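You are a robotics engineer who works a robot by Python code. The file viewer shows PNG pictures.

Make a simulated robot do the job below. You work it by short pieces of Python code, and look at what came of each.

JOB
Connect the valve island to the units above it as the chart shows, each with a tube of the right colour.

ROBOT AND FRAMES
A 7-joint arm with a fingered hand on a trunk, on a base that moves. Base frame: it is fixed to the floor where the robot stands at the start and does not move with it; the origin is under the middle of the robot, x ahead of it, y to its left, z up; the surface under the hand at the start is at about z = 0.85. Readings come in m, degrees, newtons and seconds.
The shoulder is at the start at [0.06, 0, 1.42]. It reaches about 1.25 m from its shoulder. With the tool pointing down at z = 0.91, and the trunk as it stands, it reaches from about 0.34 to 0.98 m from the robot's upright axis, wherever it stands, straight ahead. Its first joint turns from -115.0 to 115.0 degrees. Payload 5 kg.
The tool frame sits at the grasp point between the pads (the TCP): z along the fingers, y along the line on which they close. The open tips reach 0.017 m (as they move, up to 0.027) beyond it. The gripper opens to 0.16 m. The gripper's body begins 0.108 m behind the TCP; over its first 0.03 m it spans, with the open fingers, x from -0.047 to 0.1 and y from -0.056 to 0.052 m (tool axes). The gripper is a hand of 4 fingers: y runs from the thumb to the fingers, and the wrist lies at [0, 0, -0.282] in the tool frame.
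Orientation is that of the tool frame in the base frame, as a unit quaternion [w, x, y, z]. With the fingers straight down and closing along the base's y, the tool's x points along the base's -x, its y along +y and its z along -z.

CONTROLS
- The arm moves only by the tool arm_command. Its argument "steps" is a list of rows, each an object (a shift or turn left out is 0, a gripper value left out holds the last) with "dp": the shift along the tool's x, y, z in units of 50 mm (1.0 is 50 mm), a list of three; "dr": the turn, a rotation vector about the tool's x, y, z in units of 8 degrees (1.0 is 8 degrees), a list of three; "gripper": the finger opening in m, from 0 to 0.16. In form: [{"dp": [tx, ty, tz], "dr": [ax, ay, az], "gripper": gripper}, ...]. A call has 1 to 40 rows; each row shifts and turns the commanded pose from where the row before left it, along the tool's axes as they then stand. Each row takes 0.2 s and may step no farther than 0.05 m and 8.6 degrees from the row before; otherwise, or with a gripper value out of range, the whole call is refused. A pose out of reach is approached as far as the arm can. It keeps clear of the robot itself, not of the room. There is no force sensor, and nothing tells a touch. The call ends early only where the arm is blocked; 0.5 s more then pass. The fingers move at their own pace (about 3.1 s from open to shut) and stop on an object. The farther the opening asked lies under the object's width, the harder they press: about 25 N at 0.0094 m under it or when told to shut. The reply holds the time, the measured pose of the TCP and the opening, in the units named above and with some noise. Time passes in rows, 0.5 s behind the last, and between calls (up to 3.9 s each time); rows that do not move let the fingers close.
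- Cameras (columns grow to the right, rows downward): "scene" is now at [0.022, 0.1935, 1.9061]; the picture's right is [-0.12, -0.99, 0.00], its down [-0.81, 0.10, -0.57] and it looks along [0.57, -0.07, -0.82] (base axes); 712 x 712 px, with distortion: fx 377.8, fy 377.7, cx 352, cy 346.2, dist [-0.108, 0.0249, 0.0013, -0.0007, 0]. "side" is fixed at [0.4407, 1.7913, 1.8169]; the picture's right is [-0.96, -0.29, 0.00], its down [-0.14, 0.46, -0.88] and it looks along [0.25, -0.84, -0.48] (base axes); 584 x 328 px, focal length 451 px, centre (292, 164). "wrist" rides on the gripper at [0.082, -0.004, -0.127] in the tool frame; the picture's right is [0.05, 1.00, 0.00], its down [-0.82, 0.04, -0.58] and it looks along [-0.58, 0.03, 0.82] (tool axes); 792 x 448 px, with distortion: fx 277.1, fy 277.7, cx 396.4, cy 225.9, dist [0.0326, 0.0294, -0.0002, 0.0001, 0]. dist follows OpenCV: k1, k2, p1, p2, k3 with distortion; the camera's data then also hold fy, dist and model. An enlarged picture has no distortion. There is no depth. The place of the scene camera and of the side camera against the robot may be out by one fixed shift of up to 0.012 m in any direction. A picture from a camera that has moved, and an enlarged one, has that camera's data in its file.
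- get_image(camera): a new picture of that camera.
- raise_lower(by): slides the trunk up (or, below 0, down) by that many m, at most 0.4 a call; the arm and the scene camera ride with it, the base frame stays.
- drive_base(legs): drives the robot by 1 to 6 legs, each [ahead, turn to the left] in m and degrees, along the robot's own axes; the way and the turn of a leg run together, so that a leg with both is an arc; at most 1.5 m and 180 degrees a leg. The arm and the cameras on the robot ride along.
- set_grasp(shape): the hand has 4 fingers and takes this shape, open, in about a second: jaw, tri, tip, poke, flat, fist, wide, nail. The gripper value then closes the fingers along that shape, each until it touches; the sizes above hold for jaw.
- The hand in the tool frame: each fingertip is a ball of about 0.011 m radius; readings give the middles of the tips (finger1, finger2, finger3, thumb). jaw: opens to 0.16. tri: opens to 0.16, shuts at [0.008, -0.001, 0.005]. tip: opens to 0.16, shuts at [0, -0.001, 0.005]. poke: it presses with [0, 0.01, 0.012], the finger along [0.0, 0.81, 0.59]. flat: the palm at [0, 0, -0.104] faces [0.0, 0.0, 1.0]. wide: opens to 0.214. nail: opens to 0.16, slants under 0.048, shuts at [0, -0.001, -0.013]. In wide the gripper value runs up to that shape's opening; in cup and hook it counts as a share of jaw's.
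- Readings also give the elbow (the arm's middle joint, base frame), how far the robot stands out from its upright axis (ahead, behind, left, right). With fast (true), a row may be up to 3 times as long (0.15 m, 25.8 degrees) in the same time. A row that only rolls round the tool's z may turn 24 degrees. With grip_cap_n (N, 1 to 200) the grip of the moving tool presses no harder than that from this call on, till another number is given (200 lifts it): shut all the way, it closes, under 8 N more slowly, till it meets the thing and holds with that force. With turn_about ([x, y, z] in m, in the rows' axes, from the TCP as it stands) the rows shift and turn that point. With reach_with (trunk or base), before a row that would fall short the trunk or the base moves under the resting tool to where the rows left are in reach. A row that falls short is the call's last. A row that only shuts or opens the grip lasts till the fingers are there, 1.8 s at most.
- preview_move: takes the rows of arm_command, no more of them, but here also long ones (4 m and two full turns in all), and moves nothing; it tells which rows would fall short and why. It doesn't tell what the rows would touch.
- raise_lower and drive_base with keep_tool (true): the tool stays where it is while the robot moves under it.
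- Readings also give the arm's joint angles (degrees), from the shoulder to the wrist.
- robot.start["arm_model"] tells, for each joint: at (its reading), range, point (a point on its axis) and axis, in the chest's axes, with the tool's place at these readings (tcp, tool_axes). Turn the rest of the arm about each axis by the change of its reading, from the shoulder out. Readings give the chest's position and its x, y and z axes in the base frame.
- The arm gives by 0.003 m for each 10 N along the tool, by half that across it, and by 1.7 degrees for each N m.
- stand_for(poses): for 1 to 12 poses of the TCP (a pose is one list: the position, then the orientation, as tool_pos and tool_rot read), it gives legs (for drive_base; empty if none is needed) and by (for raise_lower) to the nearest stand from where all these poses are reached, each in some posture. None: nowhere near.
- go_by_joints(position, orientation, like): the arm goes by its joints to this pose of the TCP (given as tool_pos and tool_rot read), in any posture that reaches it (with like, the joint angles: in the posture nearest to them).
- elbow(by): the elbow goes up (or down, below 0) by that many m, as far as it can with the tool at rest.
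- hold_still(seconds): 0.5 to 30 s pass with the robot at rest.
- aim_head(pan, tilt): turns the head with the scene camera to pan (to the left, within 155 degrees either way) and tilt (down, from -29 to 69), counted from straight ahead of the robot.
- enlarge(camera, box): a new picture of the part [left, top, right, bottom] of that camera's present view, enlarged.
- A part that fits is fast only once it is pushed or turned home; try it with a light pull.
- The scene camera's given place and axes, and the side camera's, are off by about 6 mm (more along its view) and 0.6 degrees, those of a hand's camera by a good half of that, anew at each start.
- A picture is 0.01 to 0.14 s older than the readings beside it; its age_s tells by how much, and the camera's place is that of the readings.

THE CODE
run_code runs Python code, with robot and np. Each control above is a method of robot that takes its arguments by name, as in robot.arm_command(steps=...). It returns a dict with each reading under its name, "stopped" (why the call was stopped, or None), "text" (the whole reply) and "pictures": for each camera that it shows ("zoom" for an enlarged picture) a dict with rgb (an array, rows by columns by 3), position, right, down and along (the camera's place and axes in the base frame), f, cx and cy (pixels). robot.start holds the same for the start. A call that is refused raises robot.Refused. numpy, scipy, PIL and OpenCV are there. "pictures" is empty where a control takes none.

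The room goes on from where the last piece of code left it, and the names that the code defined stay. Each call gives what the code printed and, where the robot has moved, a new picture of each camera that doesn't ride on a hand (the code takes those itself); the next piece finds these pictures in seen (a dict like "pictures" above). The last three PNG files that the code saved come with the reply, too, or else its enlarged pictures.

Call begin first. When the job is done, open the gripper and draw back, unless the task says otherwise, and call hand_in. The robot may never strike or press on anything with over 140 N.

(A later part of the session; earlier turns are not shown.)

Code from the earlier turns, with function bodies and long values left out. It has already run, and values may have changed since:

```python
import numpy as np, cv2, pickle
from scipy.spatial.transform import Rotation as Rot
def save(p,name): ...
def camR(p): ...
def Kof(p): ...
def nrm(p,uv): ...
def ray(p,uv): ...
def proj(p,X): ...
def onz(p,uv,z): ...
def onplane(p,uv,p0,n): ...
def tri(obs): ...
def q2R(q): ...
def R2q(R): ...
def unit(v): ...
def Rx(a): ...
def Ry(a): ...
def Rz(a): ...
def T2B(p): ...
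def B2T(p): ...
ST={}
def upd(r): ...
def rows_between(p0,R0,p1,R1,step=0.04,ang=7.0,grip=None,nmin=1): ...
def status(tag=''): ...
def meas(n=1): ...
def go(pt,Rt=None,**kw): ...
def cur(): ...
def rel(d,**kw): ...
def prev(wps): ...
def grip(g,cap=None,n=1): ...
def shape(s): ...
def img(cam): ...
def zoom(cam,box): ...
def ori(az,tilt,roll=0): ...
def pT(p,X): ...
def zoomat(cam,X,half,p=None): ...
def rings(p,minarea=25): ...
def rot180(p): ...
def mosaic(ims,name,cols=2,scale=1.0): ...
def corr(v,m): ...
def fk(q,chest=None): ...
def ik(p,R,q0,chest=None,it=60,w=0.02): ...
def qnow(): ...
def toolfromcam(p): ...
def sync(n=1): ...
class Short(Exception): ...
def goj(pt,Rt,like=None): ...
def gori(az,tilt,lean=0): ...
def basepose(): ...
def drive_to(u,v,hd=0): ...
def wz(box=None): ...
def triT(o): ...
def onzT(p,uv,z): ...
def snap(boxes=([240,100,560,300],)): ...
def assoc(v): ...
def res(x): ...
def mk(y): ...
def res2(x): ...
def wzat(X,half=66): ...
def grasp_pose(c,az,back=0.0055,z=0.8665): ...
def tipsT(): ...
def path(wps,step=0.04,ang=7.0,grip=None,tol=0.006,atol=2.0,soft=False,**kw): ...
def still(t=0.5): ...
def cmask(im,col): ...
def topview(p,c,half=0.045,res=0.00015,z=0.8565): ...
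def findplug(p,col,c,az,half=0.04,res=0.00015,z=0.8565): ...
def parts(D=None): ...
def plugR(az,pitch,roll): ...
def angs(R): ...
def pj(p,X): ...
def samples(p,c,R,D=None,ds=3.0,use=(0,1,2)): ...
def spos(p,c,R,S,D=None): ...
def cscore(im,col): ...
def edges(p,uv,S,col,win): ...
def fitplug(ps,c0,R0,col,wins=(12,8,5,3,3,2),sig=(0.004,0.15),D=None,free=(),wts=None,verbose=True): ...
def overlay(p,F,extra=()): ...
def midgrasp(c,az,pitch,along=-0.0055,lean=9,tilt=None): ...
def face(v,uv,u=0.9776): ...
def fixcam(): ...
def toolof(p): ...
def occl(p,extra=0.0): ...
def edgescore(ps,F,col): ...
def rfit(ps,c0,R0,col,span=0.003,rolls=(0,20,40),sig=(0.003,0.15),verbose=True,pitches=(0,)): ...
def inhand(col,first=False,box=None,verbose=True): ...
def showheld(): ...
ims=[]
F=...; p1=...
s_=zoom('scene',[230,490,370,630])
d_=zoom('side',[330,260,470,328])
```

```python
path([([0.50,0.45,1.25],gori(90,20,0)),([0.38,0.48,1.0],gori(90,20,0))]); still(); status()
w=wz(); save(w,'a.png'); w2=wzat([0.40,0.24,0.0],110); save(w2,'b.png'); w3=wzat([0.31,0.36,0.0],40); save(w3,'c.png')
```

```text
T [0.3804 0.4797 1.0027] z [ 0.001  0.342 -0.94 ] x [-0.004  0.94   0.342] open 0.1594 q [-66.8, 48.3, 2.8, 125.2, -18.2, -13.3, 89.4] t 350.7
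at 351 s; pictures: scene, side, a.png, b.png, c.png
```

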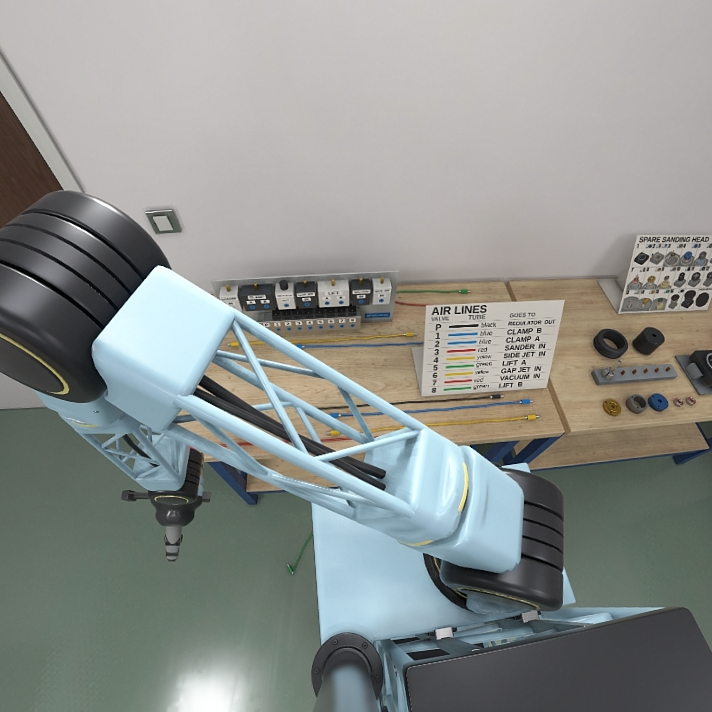

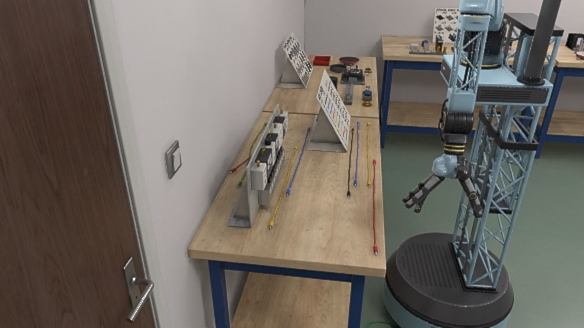

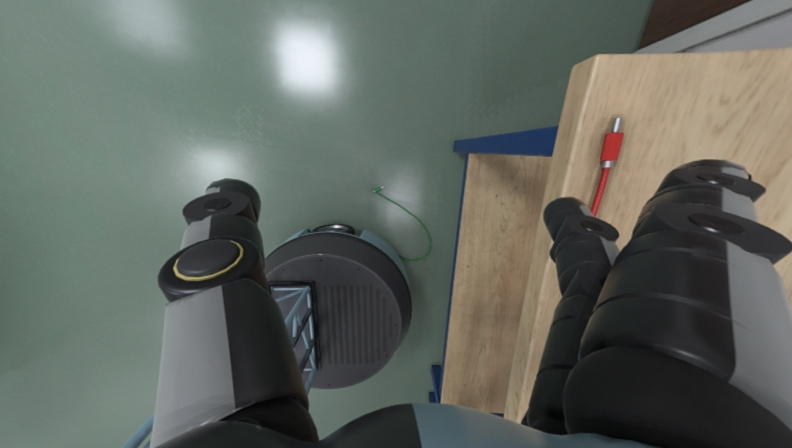

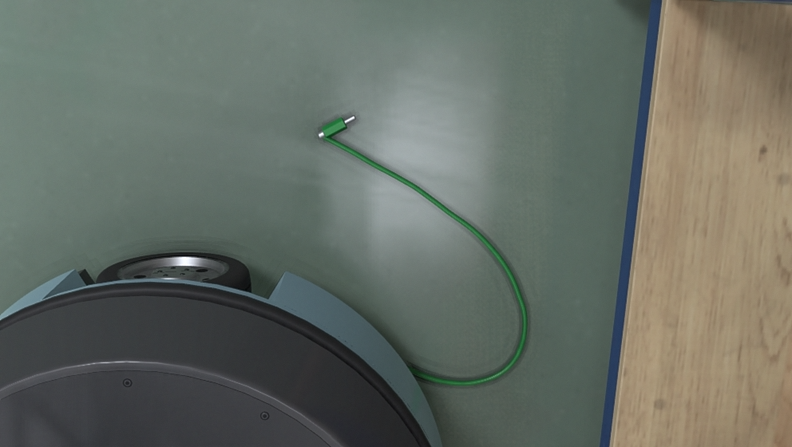

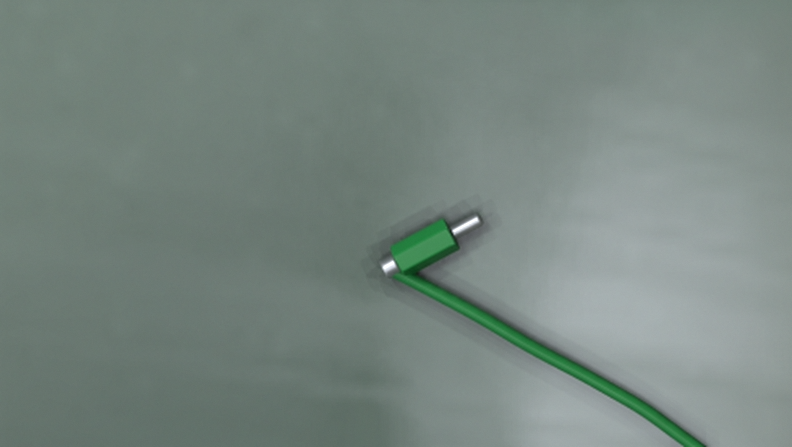

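```python
r=upd(robot.aim_head(pan=155,tilt=55)); a=img('scene'); r=upd(robot.aim_head(pan=-155,tilt=55)); b=img('scene')
mosaic([a,b],'a.png'); r=upd(robot.aim_head(pan=0,tilt=55))
```

```text
at 361 s; pictures: scene, side, a.png
```

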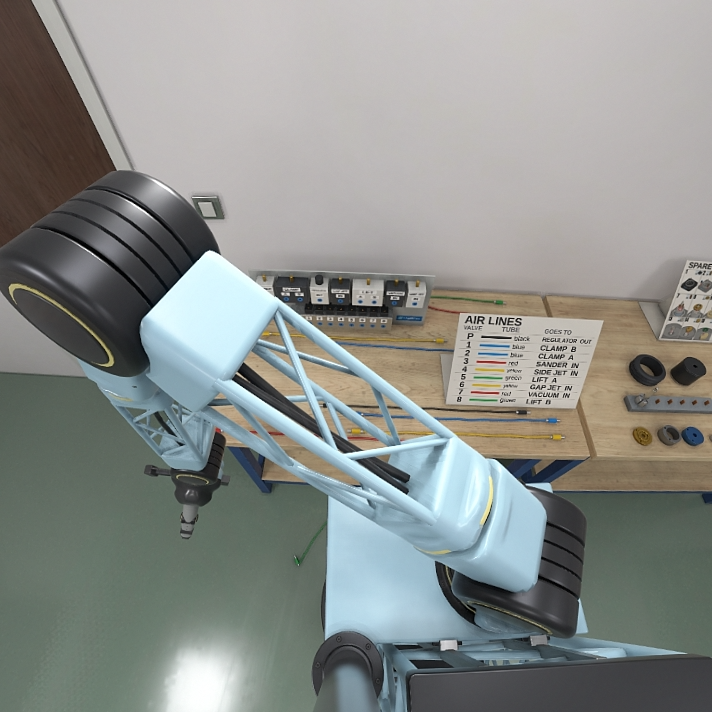

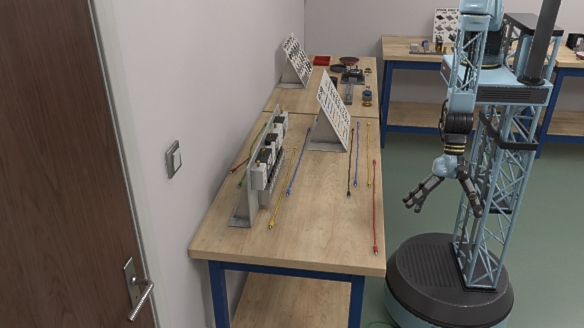

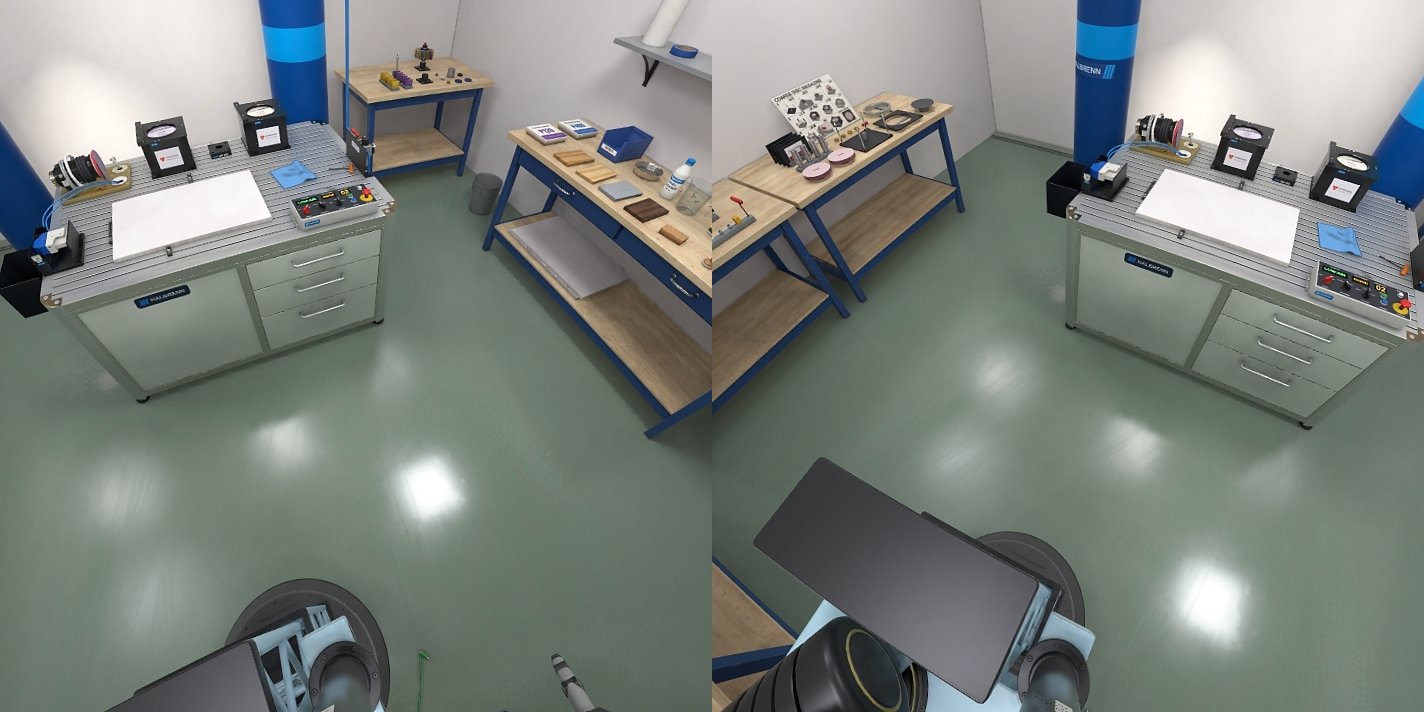

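```python
r=upd(robot.drive_base(legs=[[-0.45,0]])); sync(); print(basepose()); status()
r=upd(robot.aim_head(pan=0,tilt=60))
s_=zoomat('scene',[0.38,0.2,0.0],70); save(s_,'a.png')
```

```text
(array([-0.2823, -0.1148,  1.4184]), np.float64(2.6807146229083143))
 T [-0.0662  0.4572  1.0013] z [ 0.003  0.343 -0.939] x [-0.002  0.939  0.343] open 0.1594 q [-66.7, 48.4, 2.9, 125.2, -18.2, -13.3, 89.3] t 364.3
at 365 s; pictures: scene, side, a.png
```

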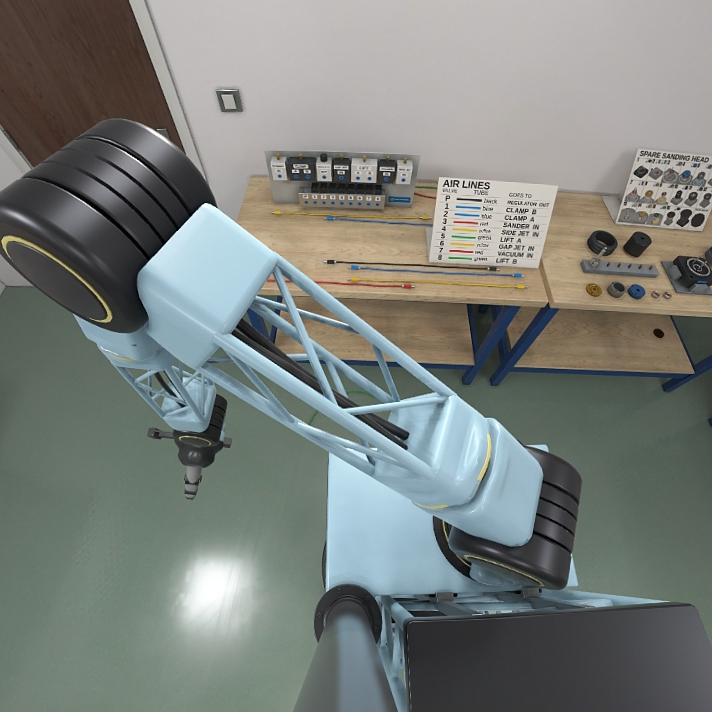

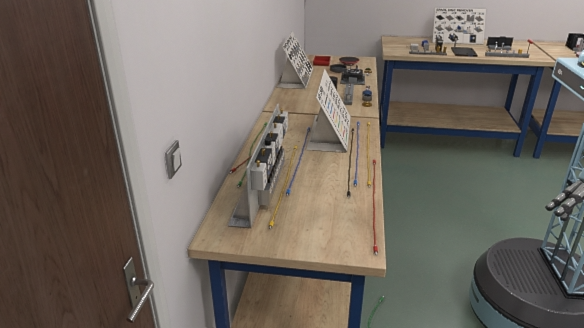

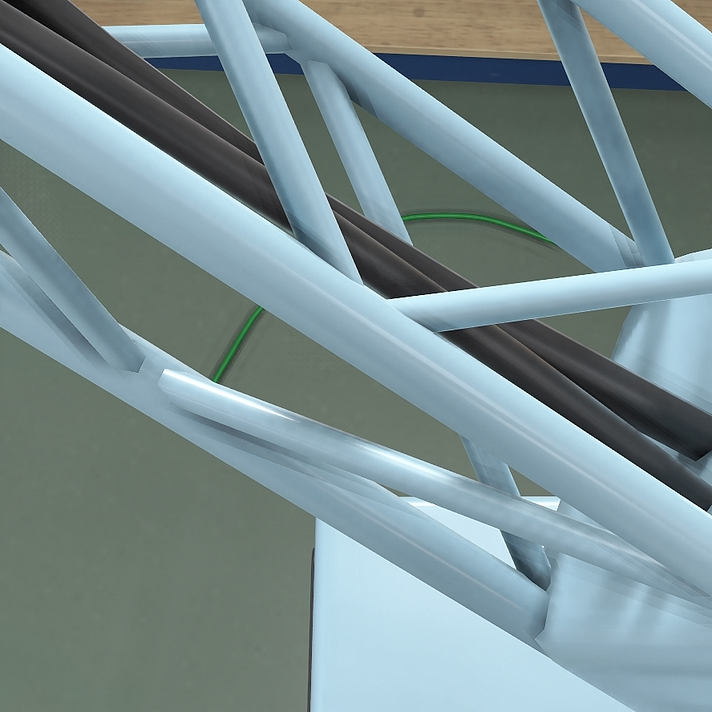

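```python
shape('nail')
path([([0.15,0.35,1.05],gori(120,10,0)),([0.25,0.15,1.05],gori(180,0,0))]); status()
r=upd(robot.raise_lower(by=-0.38)); r=upd(robot.raise_lower(by=-0.37)); sync(); status(); print(ST['r']['elbow'])
w=wz(); save(w,'a.png')
```

```text
T [0.2484 0.1491 1.0508] z [-0.    -0.004 -1.   ] x [-1.  0.  0.] open 0.1594 q [5.5, 50.2, 38.4, 121.6, -64.2, 32.1, -5.5] t 370.0
 T [0.2486 0.1489 0.302 ] z [ 0.002 -0.004 -1.   ] x [-1.     0.002 -0.002] open 0.1594 q [5.2, 50.2, 38.0, 121.5, -64.3, 31.9, -5.3] t 380.6
[0.2, -0.0755, 0.9648]
at 381 s; pictures: scene, side, a.png
```

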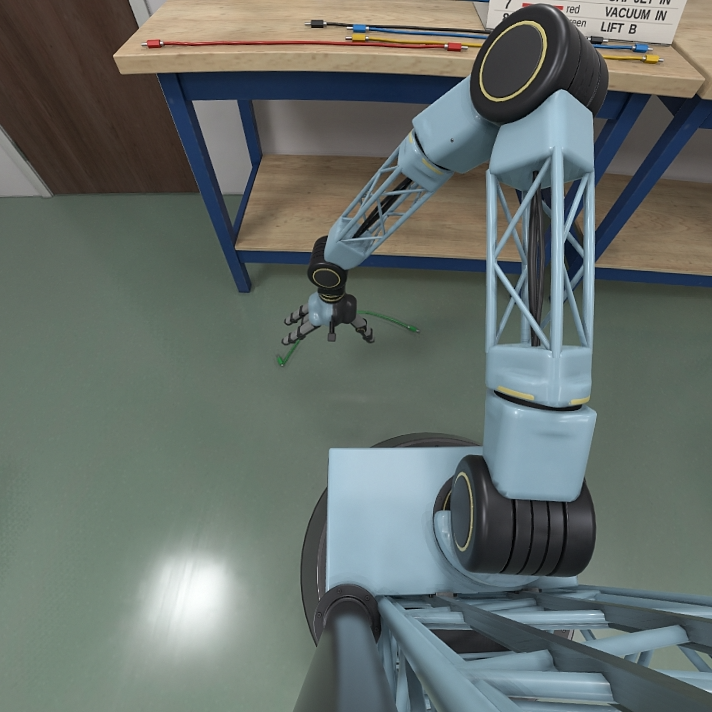

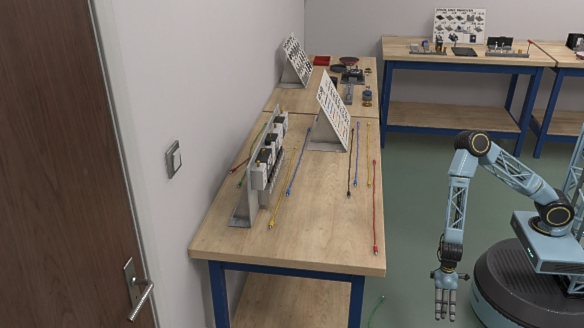

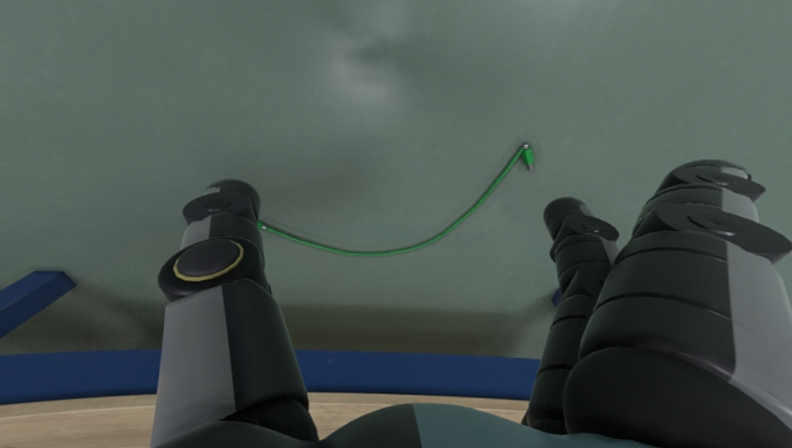

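```python
Xk=onzT(w,(529,156),0.0065); Xs=onzT(seen['scene'],(413,328),0.0065); print(Xk,Xs)
go([Xk[0]-0.05,Xk[1],0.10],gori(180,0,0)); still()
k1=wzat(Xk,110)
go([Xs[0]-0.03,0.05,0.15],gori(-140,0,0))
go([Xs[0],Xs[1],0.08],gori(-110,0,0),grip=0.1); still(); status(); print(B2T(ST['r']['elbow']))
a=wzat(Xs,120); c,az,tv=findplug(a,'green',Xs[:2],-110,half=0.05,z=0.0065)
mosaic([k1,a],'a.png'); save(tv,'b.png')
```

```text
[0.322  0.3519 0.0065] [ 0.4735 -0.0959  0.0065]
 T [ 0.4734 -0.0934  0.0769] z [ 0.001  0.005 -1.   ] x [-0.339 -0.941 -0.006] open 0.101 q [27.0, 81.1, 37.1, 86.4, -70.8, 38.8, -111.8] t 387.6
[ 0.2454 -0.2954  0.7092]
plug green [ 0.4755 -0.1104] az -116.6 L,W 0.0287 0.0155
at 388 s; pictures: scene, side, a.png, b.png
```

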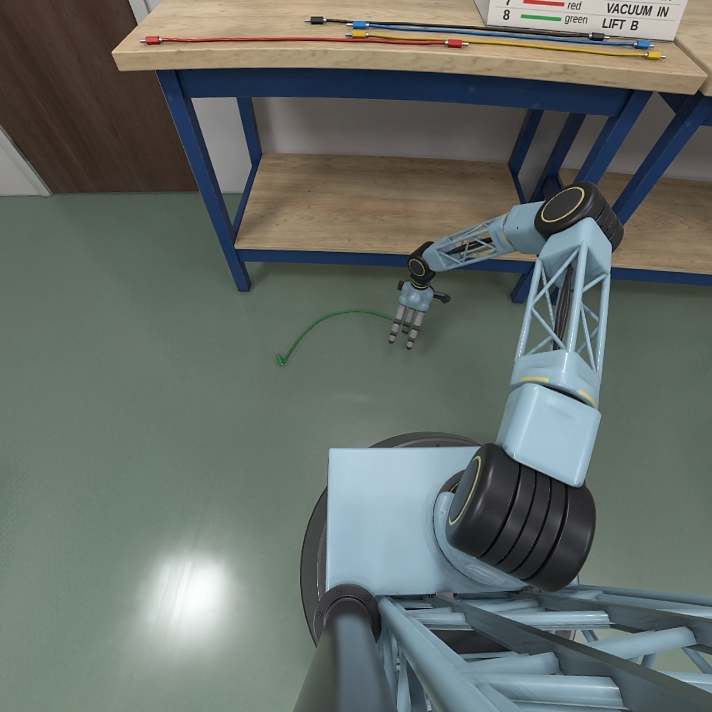

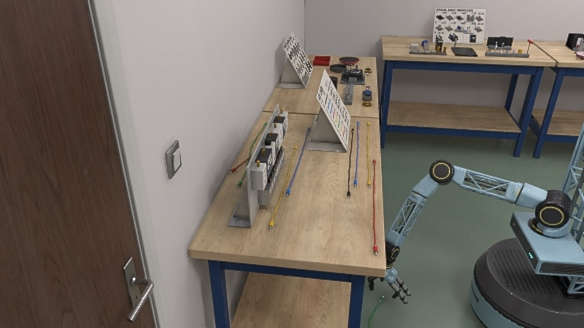

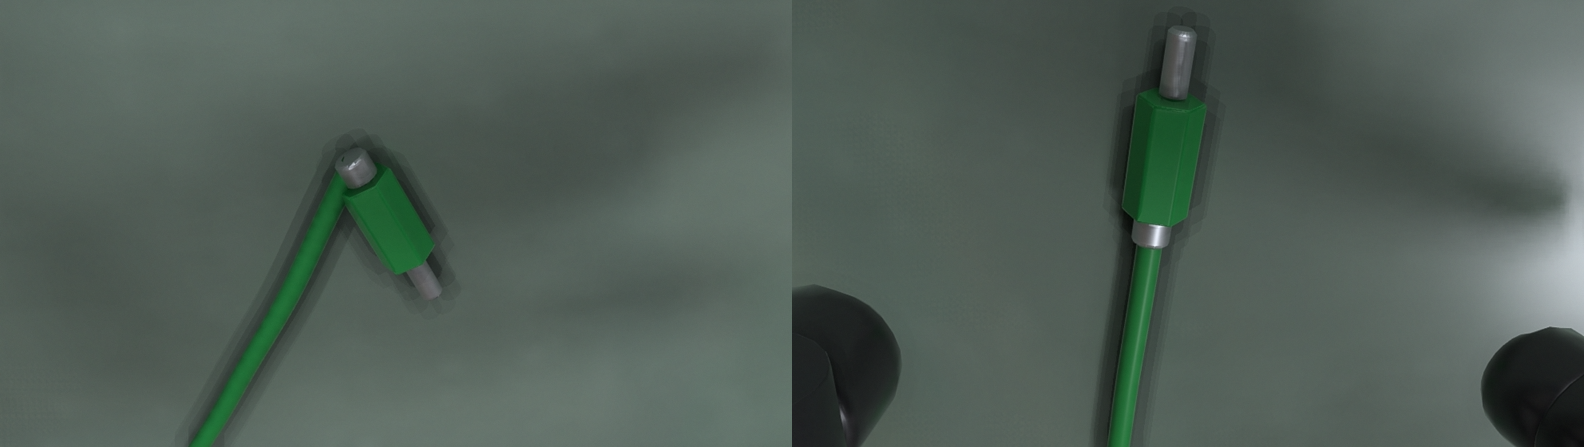

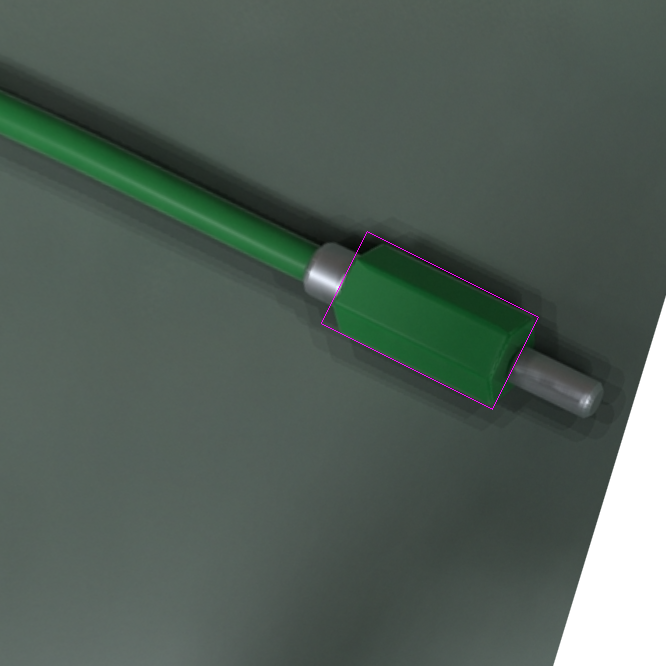

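```python
F=rfit([a],[c[0],c[1],0.0065],plugR(az,0,0),'green',rolls=(0,),span=0.002)
def nail_down(c,az,z0=0.85,lean=0,op=0.024,cap=5,lift=0.024,show=True):
    R=gori(az,0,lean); p=np.array([c[0],c[1],z0])+Rz(az)@[0,-0.001,0]
    go(p+[0,0,0.03],R,grip=op,step=0.02); go(p+[0,0,0.008],R,step=0.01); go(p+[0,0,0.0003],R,step=0.004,soft=True)
    print('down',B2T(ST['p'])-p,np.degrees(Rot.from_matrix(ST['cR'].T@ST['R']).as_rotvec()).round(2))
    r=grip(0.0,cap=cap,n=2); print('shut',r['opening'],r['fingertips'])
    rel([0,0,lift],step=0.008,soft=True); print('lifted',ST['r']['opening'],ST['r']['fingertips'])
    return wz([316,170,476,260])
a=nail_down(c,az,z0=0.0); save(a,'a.png')
```

```text
rfit c [ 0.4748 -0.1115  0.0073] az,pitch,roll [-115.9    2.1    1.4] n 160 inl 155 scores [np.float64(0.28)]
down [ 0.0011  0.0018 -0.0008] [-0.21 -0.29 -0.35]
shut 0.0096 [[0.0294, 0.1199, -0.0109], [-0.0009, 0.0142, -0.0109], [-0.0304, 0.1247, -0.0153], [-0.0006, -0.0187, -0.0148]]
lifted 0.0057 [[0.0297, 0.1075, -0.0023], [0.0003, 0.0122, -0.0116], [-0.0296, 0.1043, 0.0002], [0.0005, -0.0179, -0.0138]]
at 393 s; pictures: scene, side, a.png
```

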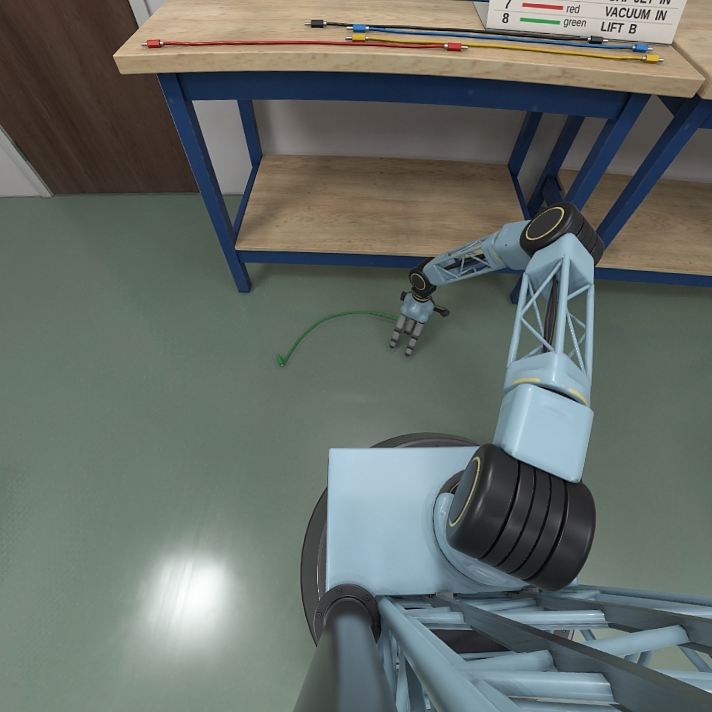

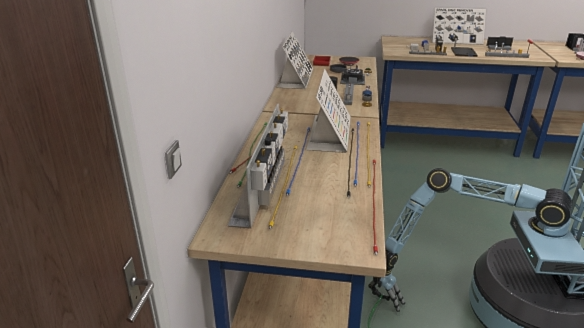

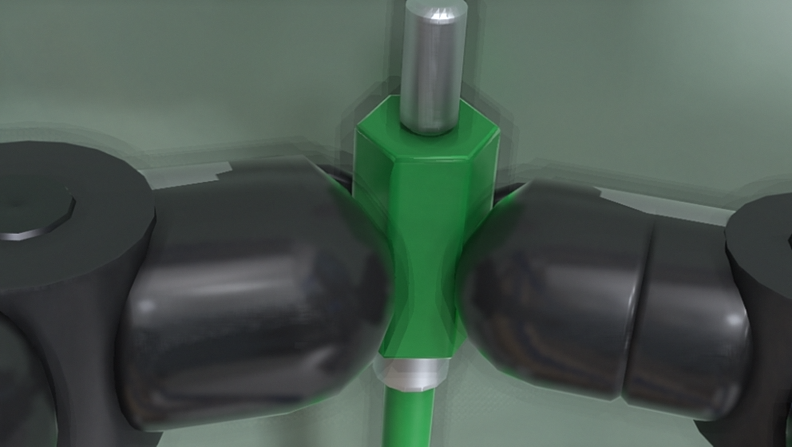

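```python
path([([0.36,-0.02,0.18],gori(-116,0,0)),([0.28,0.10,0.32],gori(-116,0,0))],step=0.02); a0=wz([316,170,476,260]); print(ST['r']['opening'])
r=upd(robot.raise_lower(by=0.38)); a1=wz([316,170,476,260]); print(ST['r']['opening'])
r=upd(robot.raise_lower(by=0.37)); sync(); a2=wz([316,170,476,260]); print(ST['r']['opening']); status()
mosaic([a0,a1,a2,wz()],'a.png')
save(zoom('side',[380,150,584,328]),'b.png')
```

```text
0.0045
0.0041
0.0039
 T [0.2798 0.0996 1.0689] z [-0.005  0.004 -1.   ] x [-0.44  -0.898 -0.002] open 0.0039 q [16.7, 51.9, 45.3, 120.8, -65.8, 37.5, -75.5] t 409.2
at 411 s; pictures: scene, side, a.png, b.png
```

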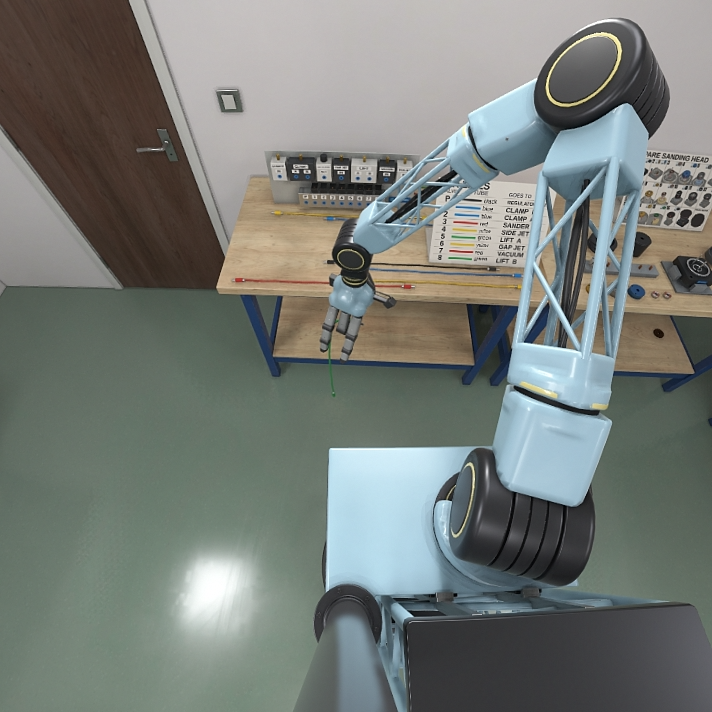

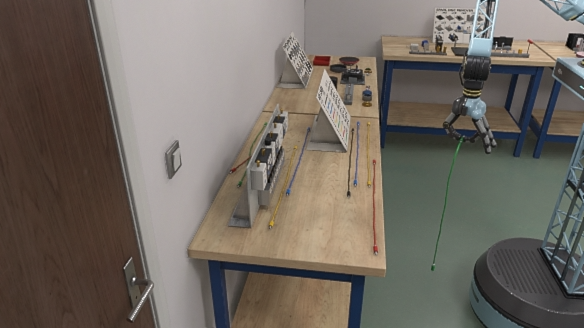

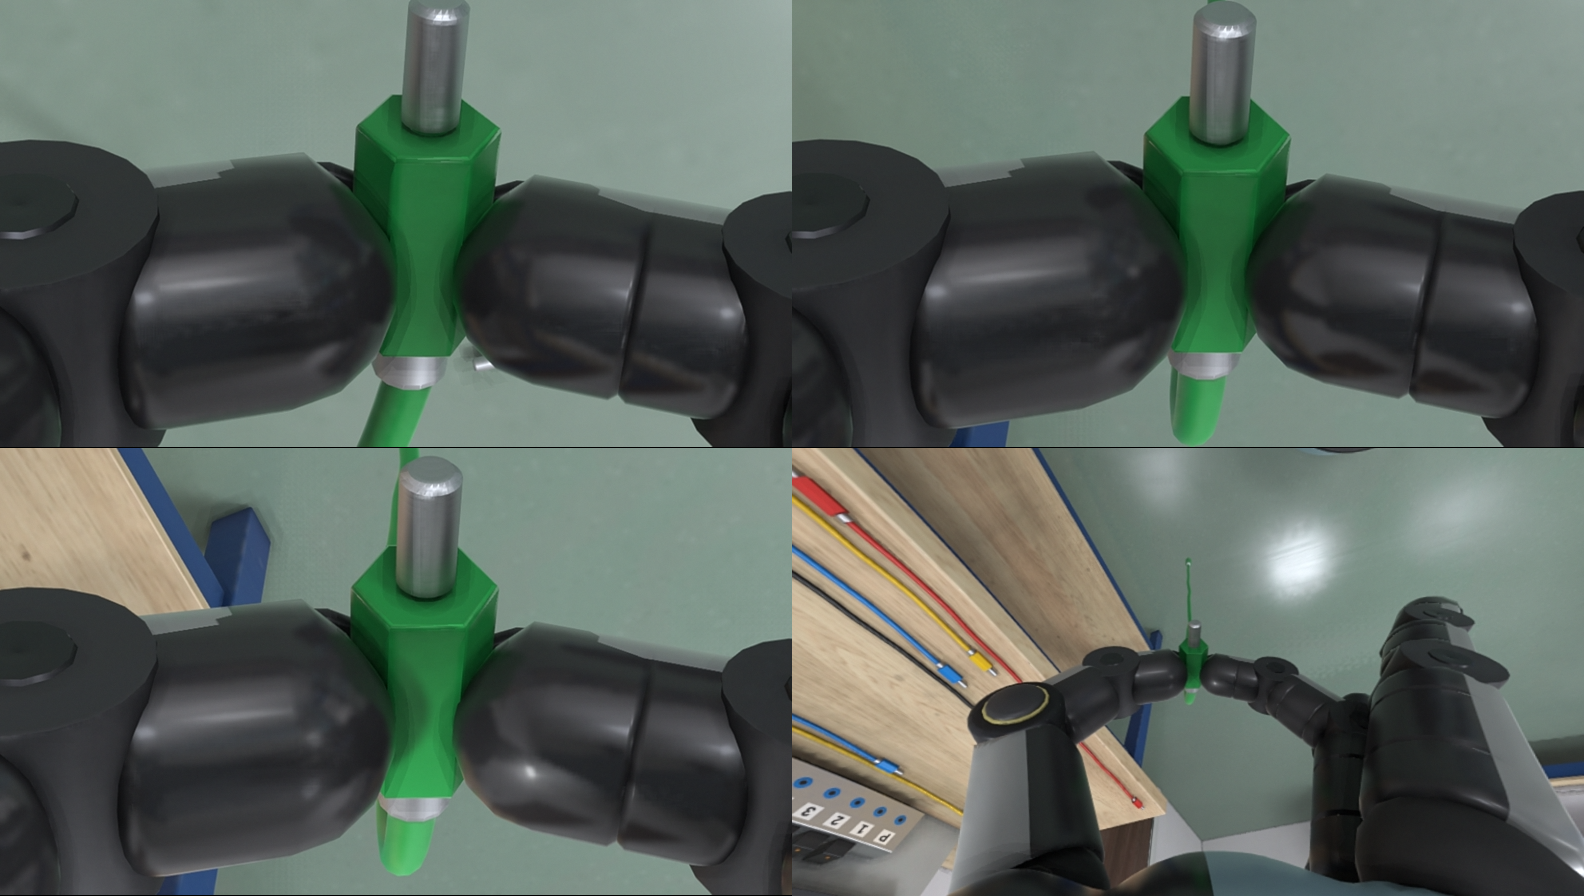

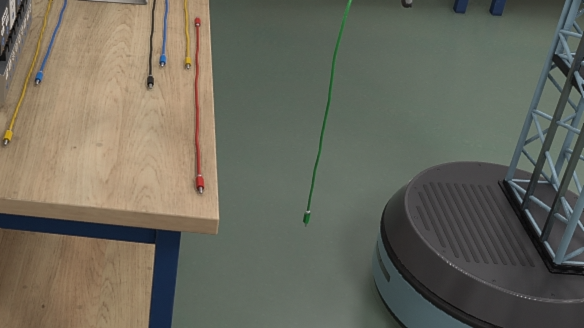

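```python
path([([0.30,0.13,1.30],gori(-150,25,0)),([0.32,0.14,1.52],gori(-180,25,0))],step=0.03); print(ST['r']['opening'])
r=upd(robot.drive_base(legs=[[0.29,0]])); sync(); status(); print(basepose())
path([([0.70,0.14,1.52],gori(135,25,0)),([0.78,0.14,1.50],gori(90,25,0))],step=0.02); status()
path([([0.78,0.17,1.44],gori(90,25,0)),([0.78,0.34,1.30],gori(90,20,0)),([0.78,0.48,1.12],gori(90,10,0)),([0.78,0.58,0.93],gori(90,0,5))],step=0.02); status()
a=wz([316,170,476,260]); save(a,'a.png')
```

```text
0.0045
 T [0.6089 0.1555 1.5226] z [-0.419 -0.002 -0.908] x [-0.908 -0.007  0.419] open 0.0047 q [15.4, 32.9, 52.5, 80.6, -10.2, 98.2, -50.4] t 421.4
(array([ 0.009 , -0.1007,  1.4215]), np.float64(2.8683559875252924))
 T [0.7795 0.1395 1.4988] z [ 0.002  0.426 -0.905] x [0.004 0.905 0.426] open 0.0047 q [14.9, 30.1, 32.6, 79.7, 9.2, 67.2, 13.1] t 425.1
pose err [ 0.0001 -0.0178  0.032 ] 2.06
clock: 433.5
tool_pos: [0.6896, 0.6701, 0.962]
tool_rot: [0.011, 0.653, 0.756, 0.037]
opening: 0.0047
shape: nail
fingertips: [[0.0301, 0.106, -0.0003], [-0.0003, 0.0106, -0.0118], [-0.0301, 0.1001, 0.002], [0.0006, -0.0174, -0.014]]
joint angles: [-39.6, 96.2, 11.1, 9.2, -13.1, 70.6, 44.8]
elbow: [0.3899, 0.3021, 1.3234]
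out of reach, approached as far as the arm can: row 38 (row 38: the arm is stretched; short by 0.02 m and 1.0 degrees)
joints allow a turn about the tool's z of: [120.0, -220.0]
trunk travel left (down, up): [-0.777, 0.213]
robot x, y, heading: [0.0227, -0.0954, 11.3]
stands out: [0.924, 0.31, 0.726, 0.35]
chest position: [0.0252, -0.0965, 1.421]
chest axes: [[0.9807, 0.1954, -0.0001], [-0.1954, 0.9807, -0.0005], [0.0001, 0.0005, 1.0]]
head pan, tilt: [0.1, 59.9]
Traceback (most recent call last):
  File "code60", line 4, in <module>
    path([([0.78,0.17,1.44],gori(90,25,0)),([0.78,0.34,1.30],gori(90,20,0)),([0.78,0.48,1.12],gori(90,10,0)),([0.78,0.58,0.93],gori(90,0,5))],step=0.02); status()
    ~~~~^^^^^^^^^^^^^^^^^^^^^^^^^^^^^^^^^^^^^^^^^^^^^^^^^^^^^^^^^^^^^^^^^^^^^^^^^^^^^^^^^^^^^^^^^^^^^^^^^^^^^^^^^^^^^^^^^^^^^^^^^^^^^^^^^^^^^^^^^^^^^^^^
Short
at 434 s; pictures: scene, side
```

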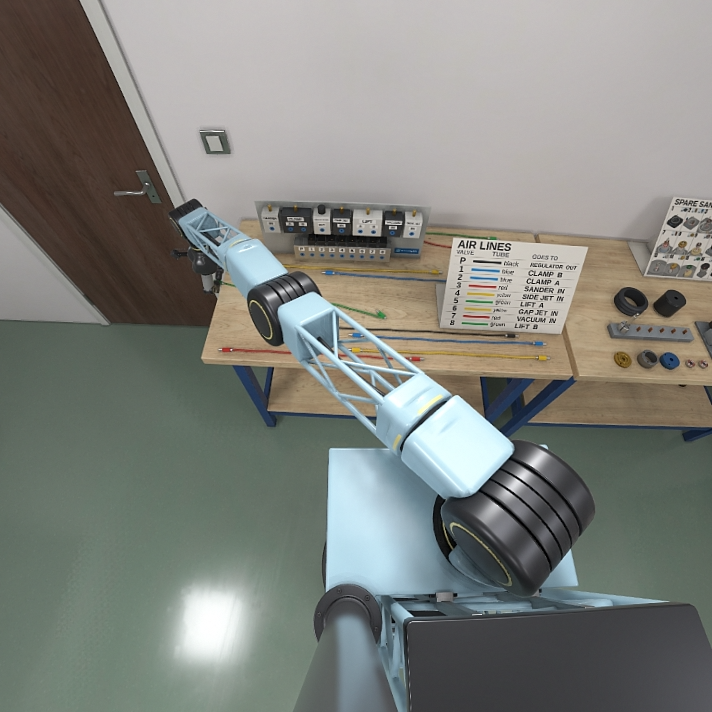

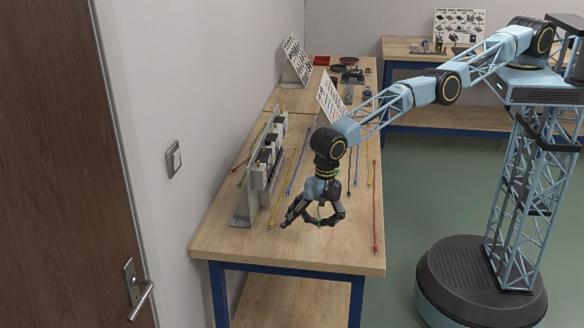

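```python
def nail_put(c,az,lean=7,z=0.856):
    go([c[0],c[1],z+0.012],gori(az,0,lean),step=0.015); go([c[0],c[1],z],None,step=0.004,soft=True)
    grip(0.012,n=1); grip(0.028,n=1); rel([0,0,0.05],step=0.012)
go([0.73,0.52,0.93],gori(90,0,7),step=0.015)
nail_put([0.72,0.52],90)
go([0.55,0.30,1.15],gori(90,10,0),grip=0.1)
drive_to(0.04,0.17); status()
r=upd(robot.aim_head(pan=0,tilt=52))
go([0.55,-0.15,1.15],gori(90,10,0))
save(zoom('scene',[190,230,570,440]),'a.png')
```

```text
(array([0.0383, 0.1712, 1.4194]), np.float64(-0.8208795305948572))
 T [0.6069 0.5351 1.1523] z [ 0.017  0.172 -0.985] x [0.066 0.983 0.173] open 0.0983 q [-18.2, 36.5, 18.5, 114.2, -7.2, 24.9, 42.1] t 454.9
at 460 s; pictures: scene, side, a.png
```

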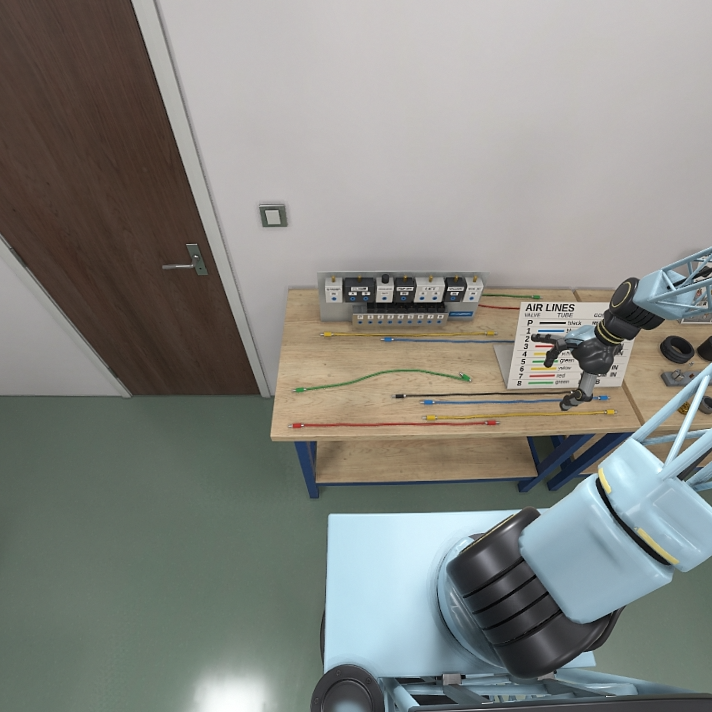

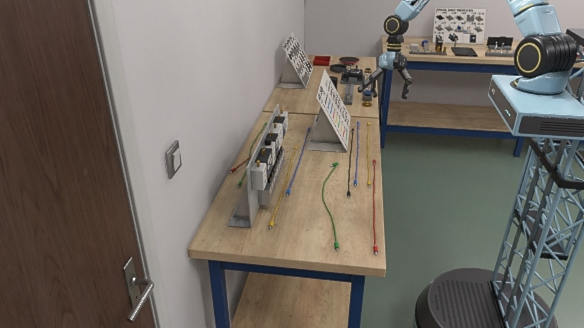

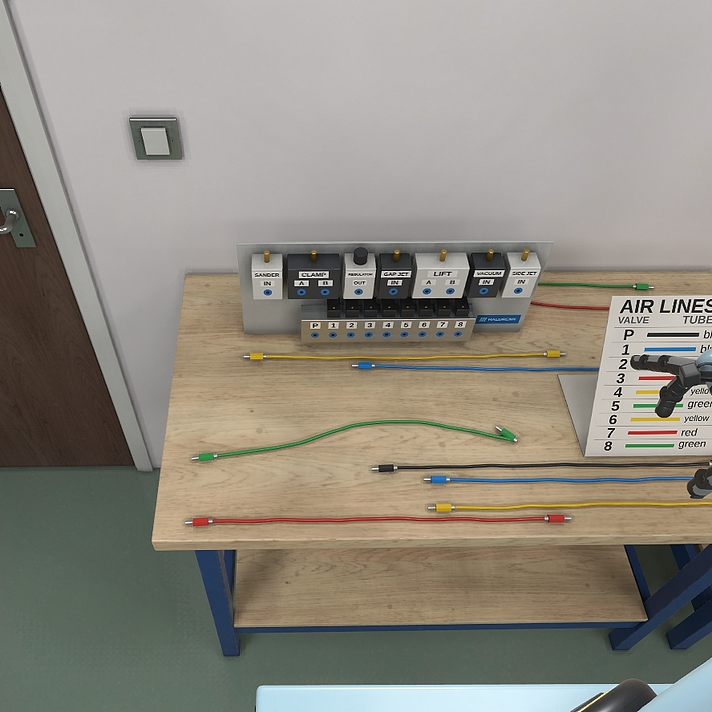

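```python
sc=zoom('scene',[190,230,570,440])
def look_nail(X,az,col,h=0.92,half=0.05):
    go([X[0],X[1],h],gori(az,0,0),grip=0.07); still()
    a=wzat([X[0],X[1],0.857],125); c,az,tv=findplug(a,col,X[:2],az,half=half); return c,az,tv
X=onzT(sc,(206,457),0.857); print(X)
go([0.62,0.35,1.08],gori(90,0,0))
c,az,tv=look_nail(X,100,'green')
a=nail_down(c,az)
path([([0.72,0.60,0.885],gori(90,0,7)),([0.72,0.675,0.865],gori(90,0,7))],step=0.012)
go([0.72,0.675,0.845],Rz(90)@Ry(15)@Rz(-90)@gori(90,0,7),step=0.006,ang=3,soft=True); still()
b0=zoomat('side',cur()[0],40)
grip(0.012); grip(0.03); rel([0,0.01,0.06],step=0.012); shape('tip')
go([0.72,0.68,0.88],gori(90,20,10),grip=0.06); still(1.0)
a1=wzat([0.72,0.672,0.83],90); b1=zoomat('side',[0.72,0.672,0.83],40); s1=zoomat('scene',[0.72,0.62,0.84],45)
mosaic([a,a1,b0,b1],'a.png'); save(s1,'b.png')
```

```text
[0.7139 0.5356 0.857 ]
plug green [0.7187 0.5212] az 97.1 L,W 0.0288 0.0144
down [-0.0013  0.0011  0.0008] [ 0.  0. -0.]
shut 0.0061 [[0.0291, 0.1139, -0.0048], [0.0001, 0.012, -0.0124], [-0.0304, 0.1137, -0.0066], [-0.0003, -0.0162, -0.0141]]
lifted 0.0045 [[0.0305, 0.1001, 0.0016], [0.0001, 0.012, -0.0124], [-0.0305, 0.1012, 0.0005], [-0.0003, -0.0162, -0.0141]]
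at 486 s; pictures: scene, side, a.png, b.png
```

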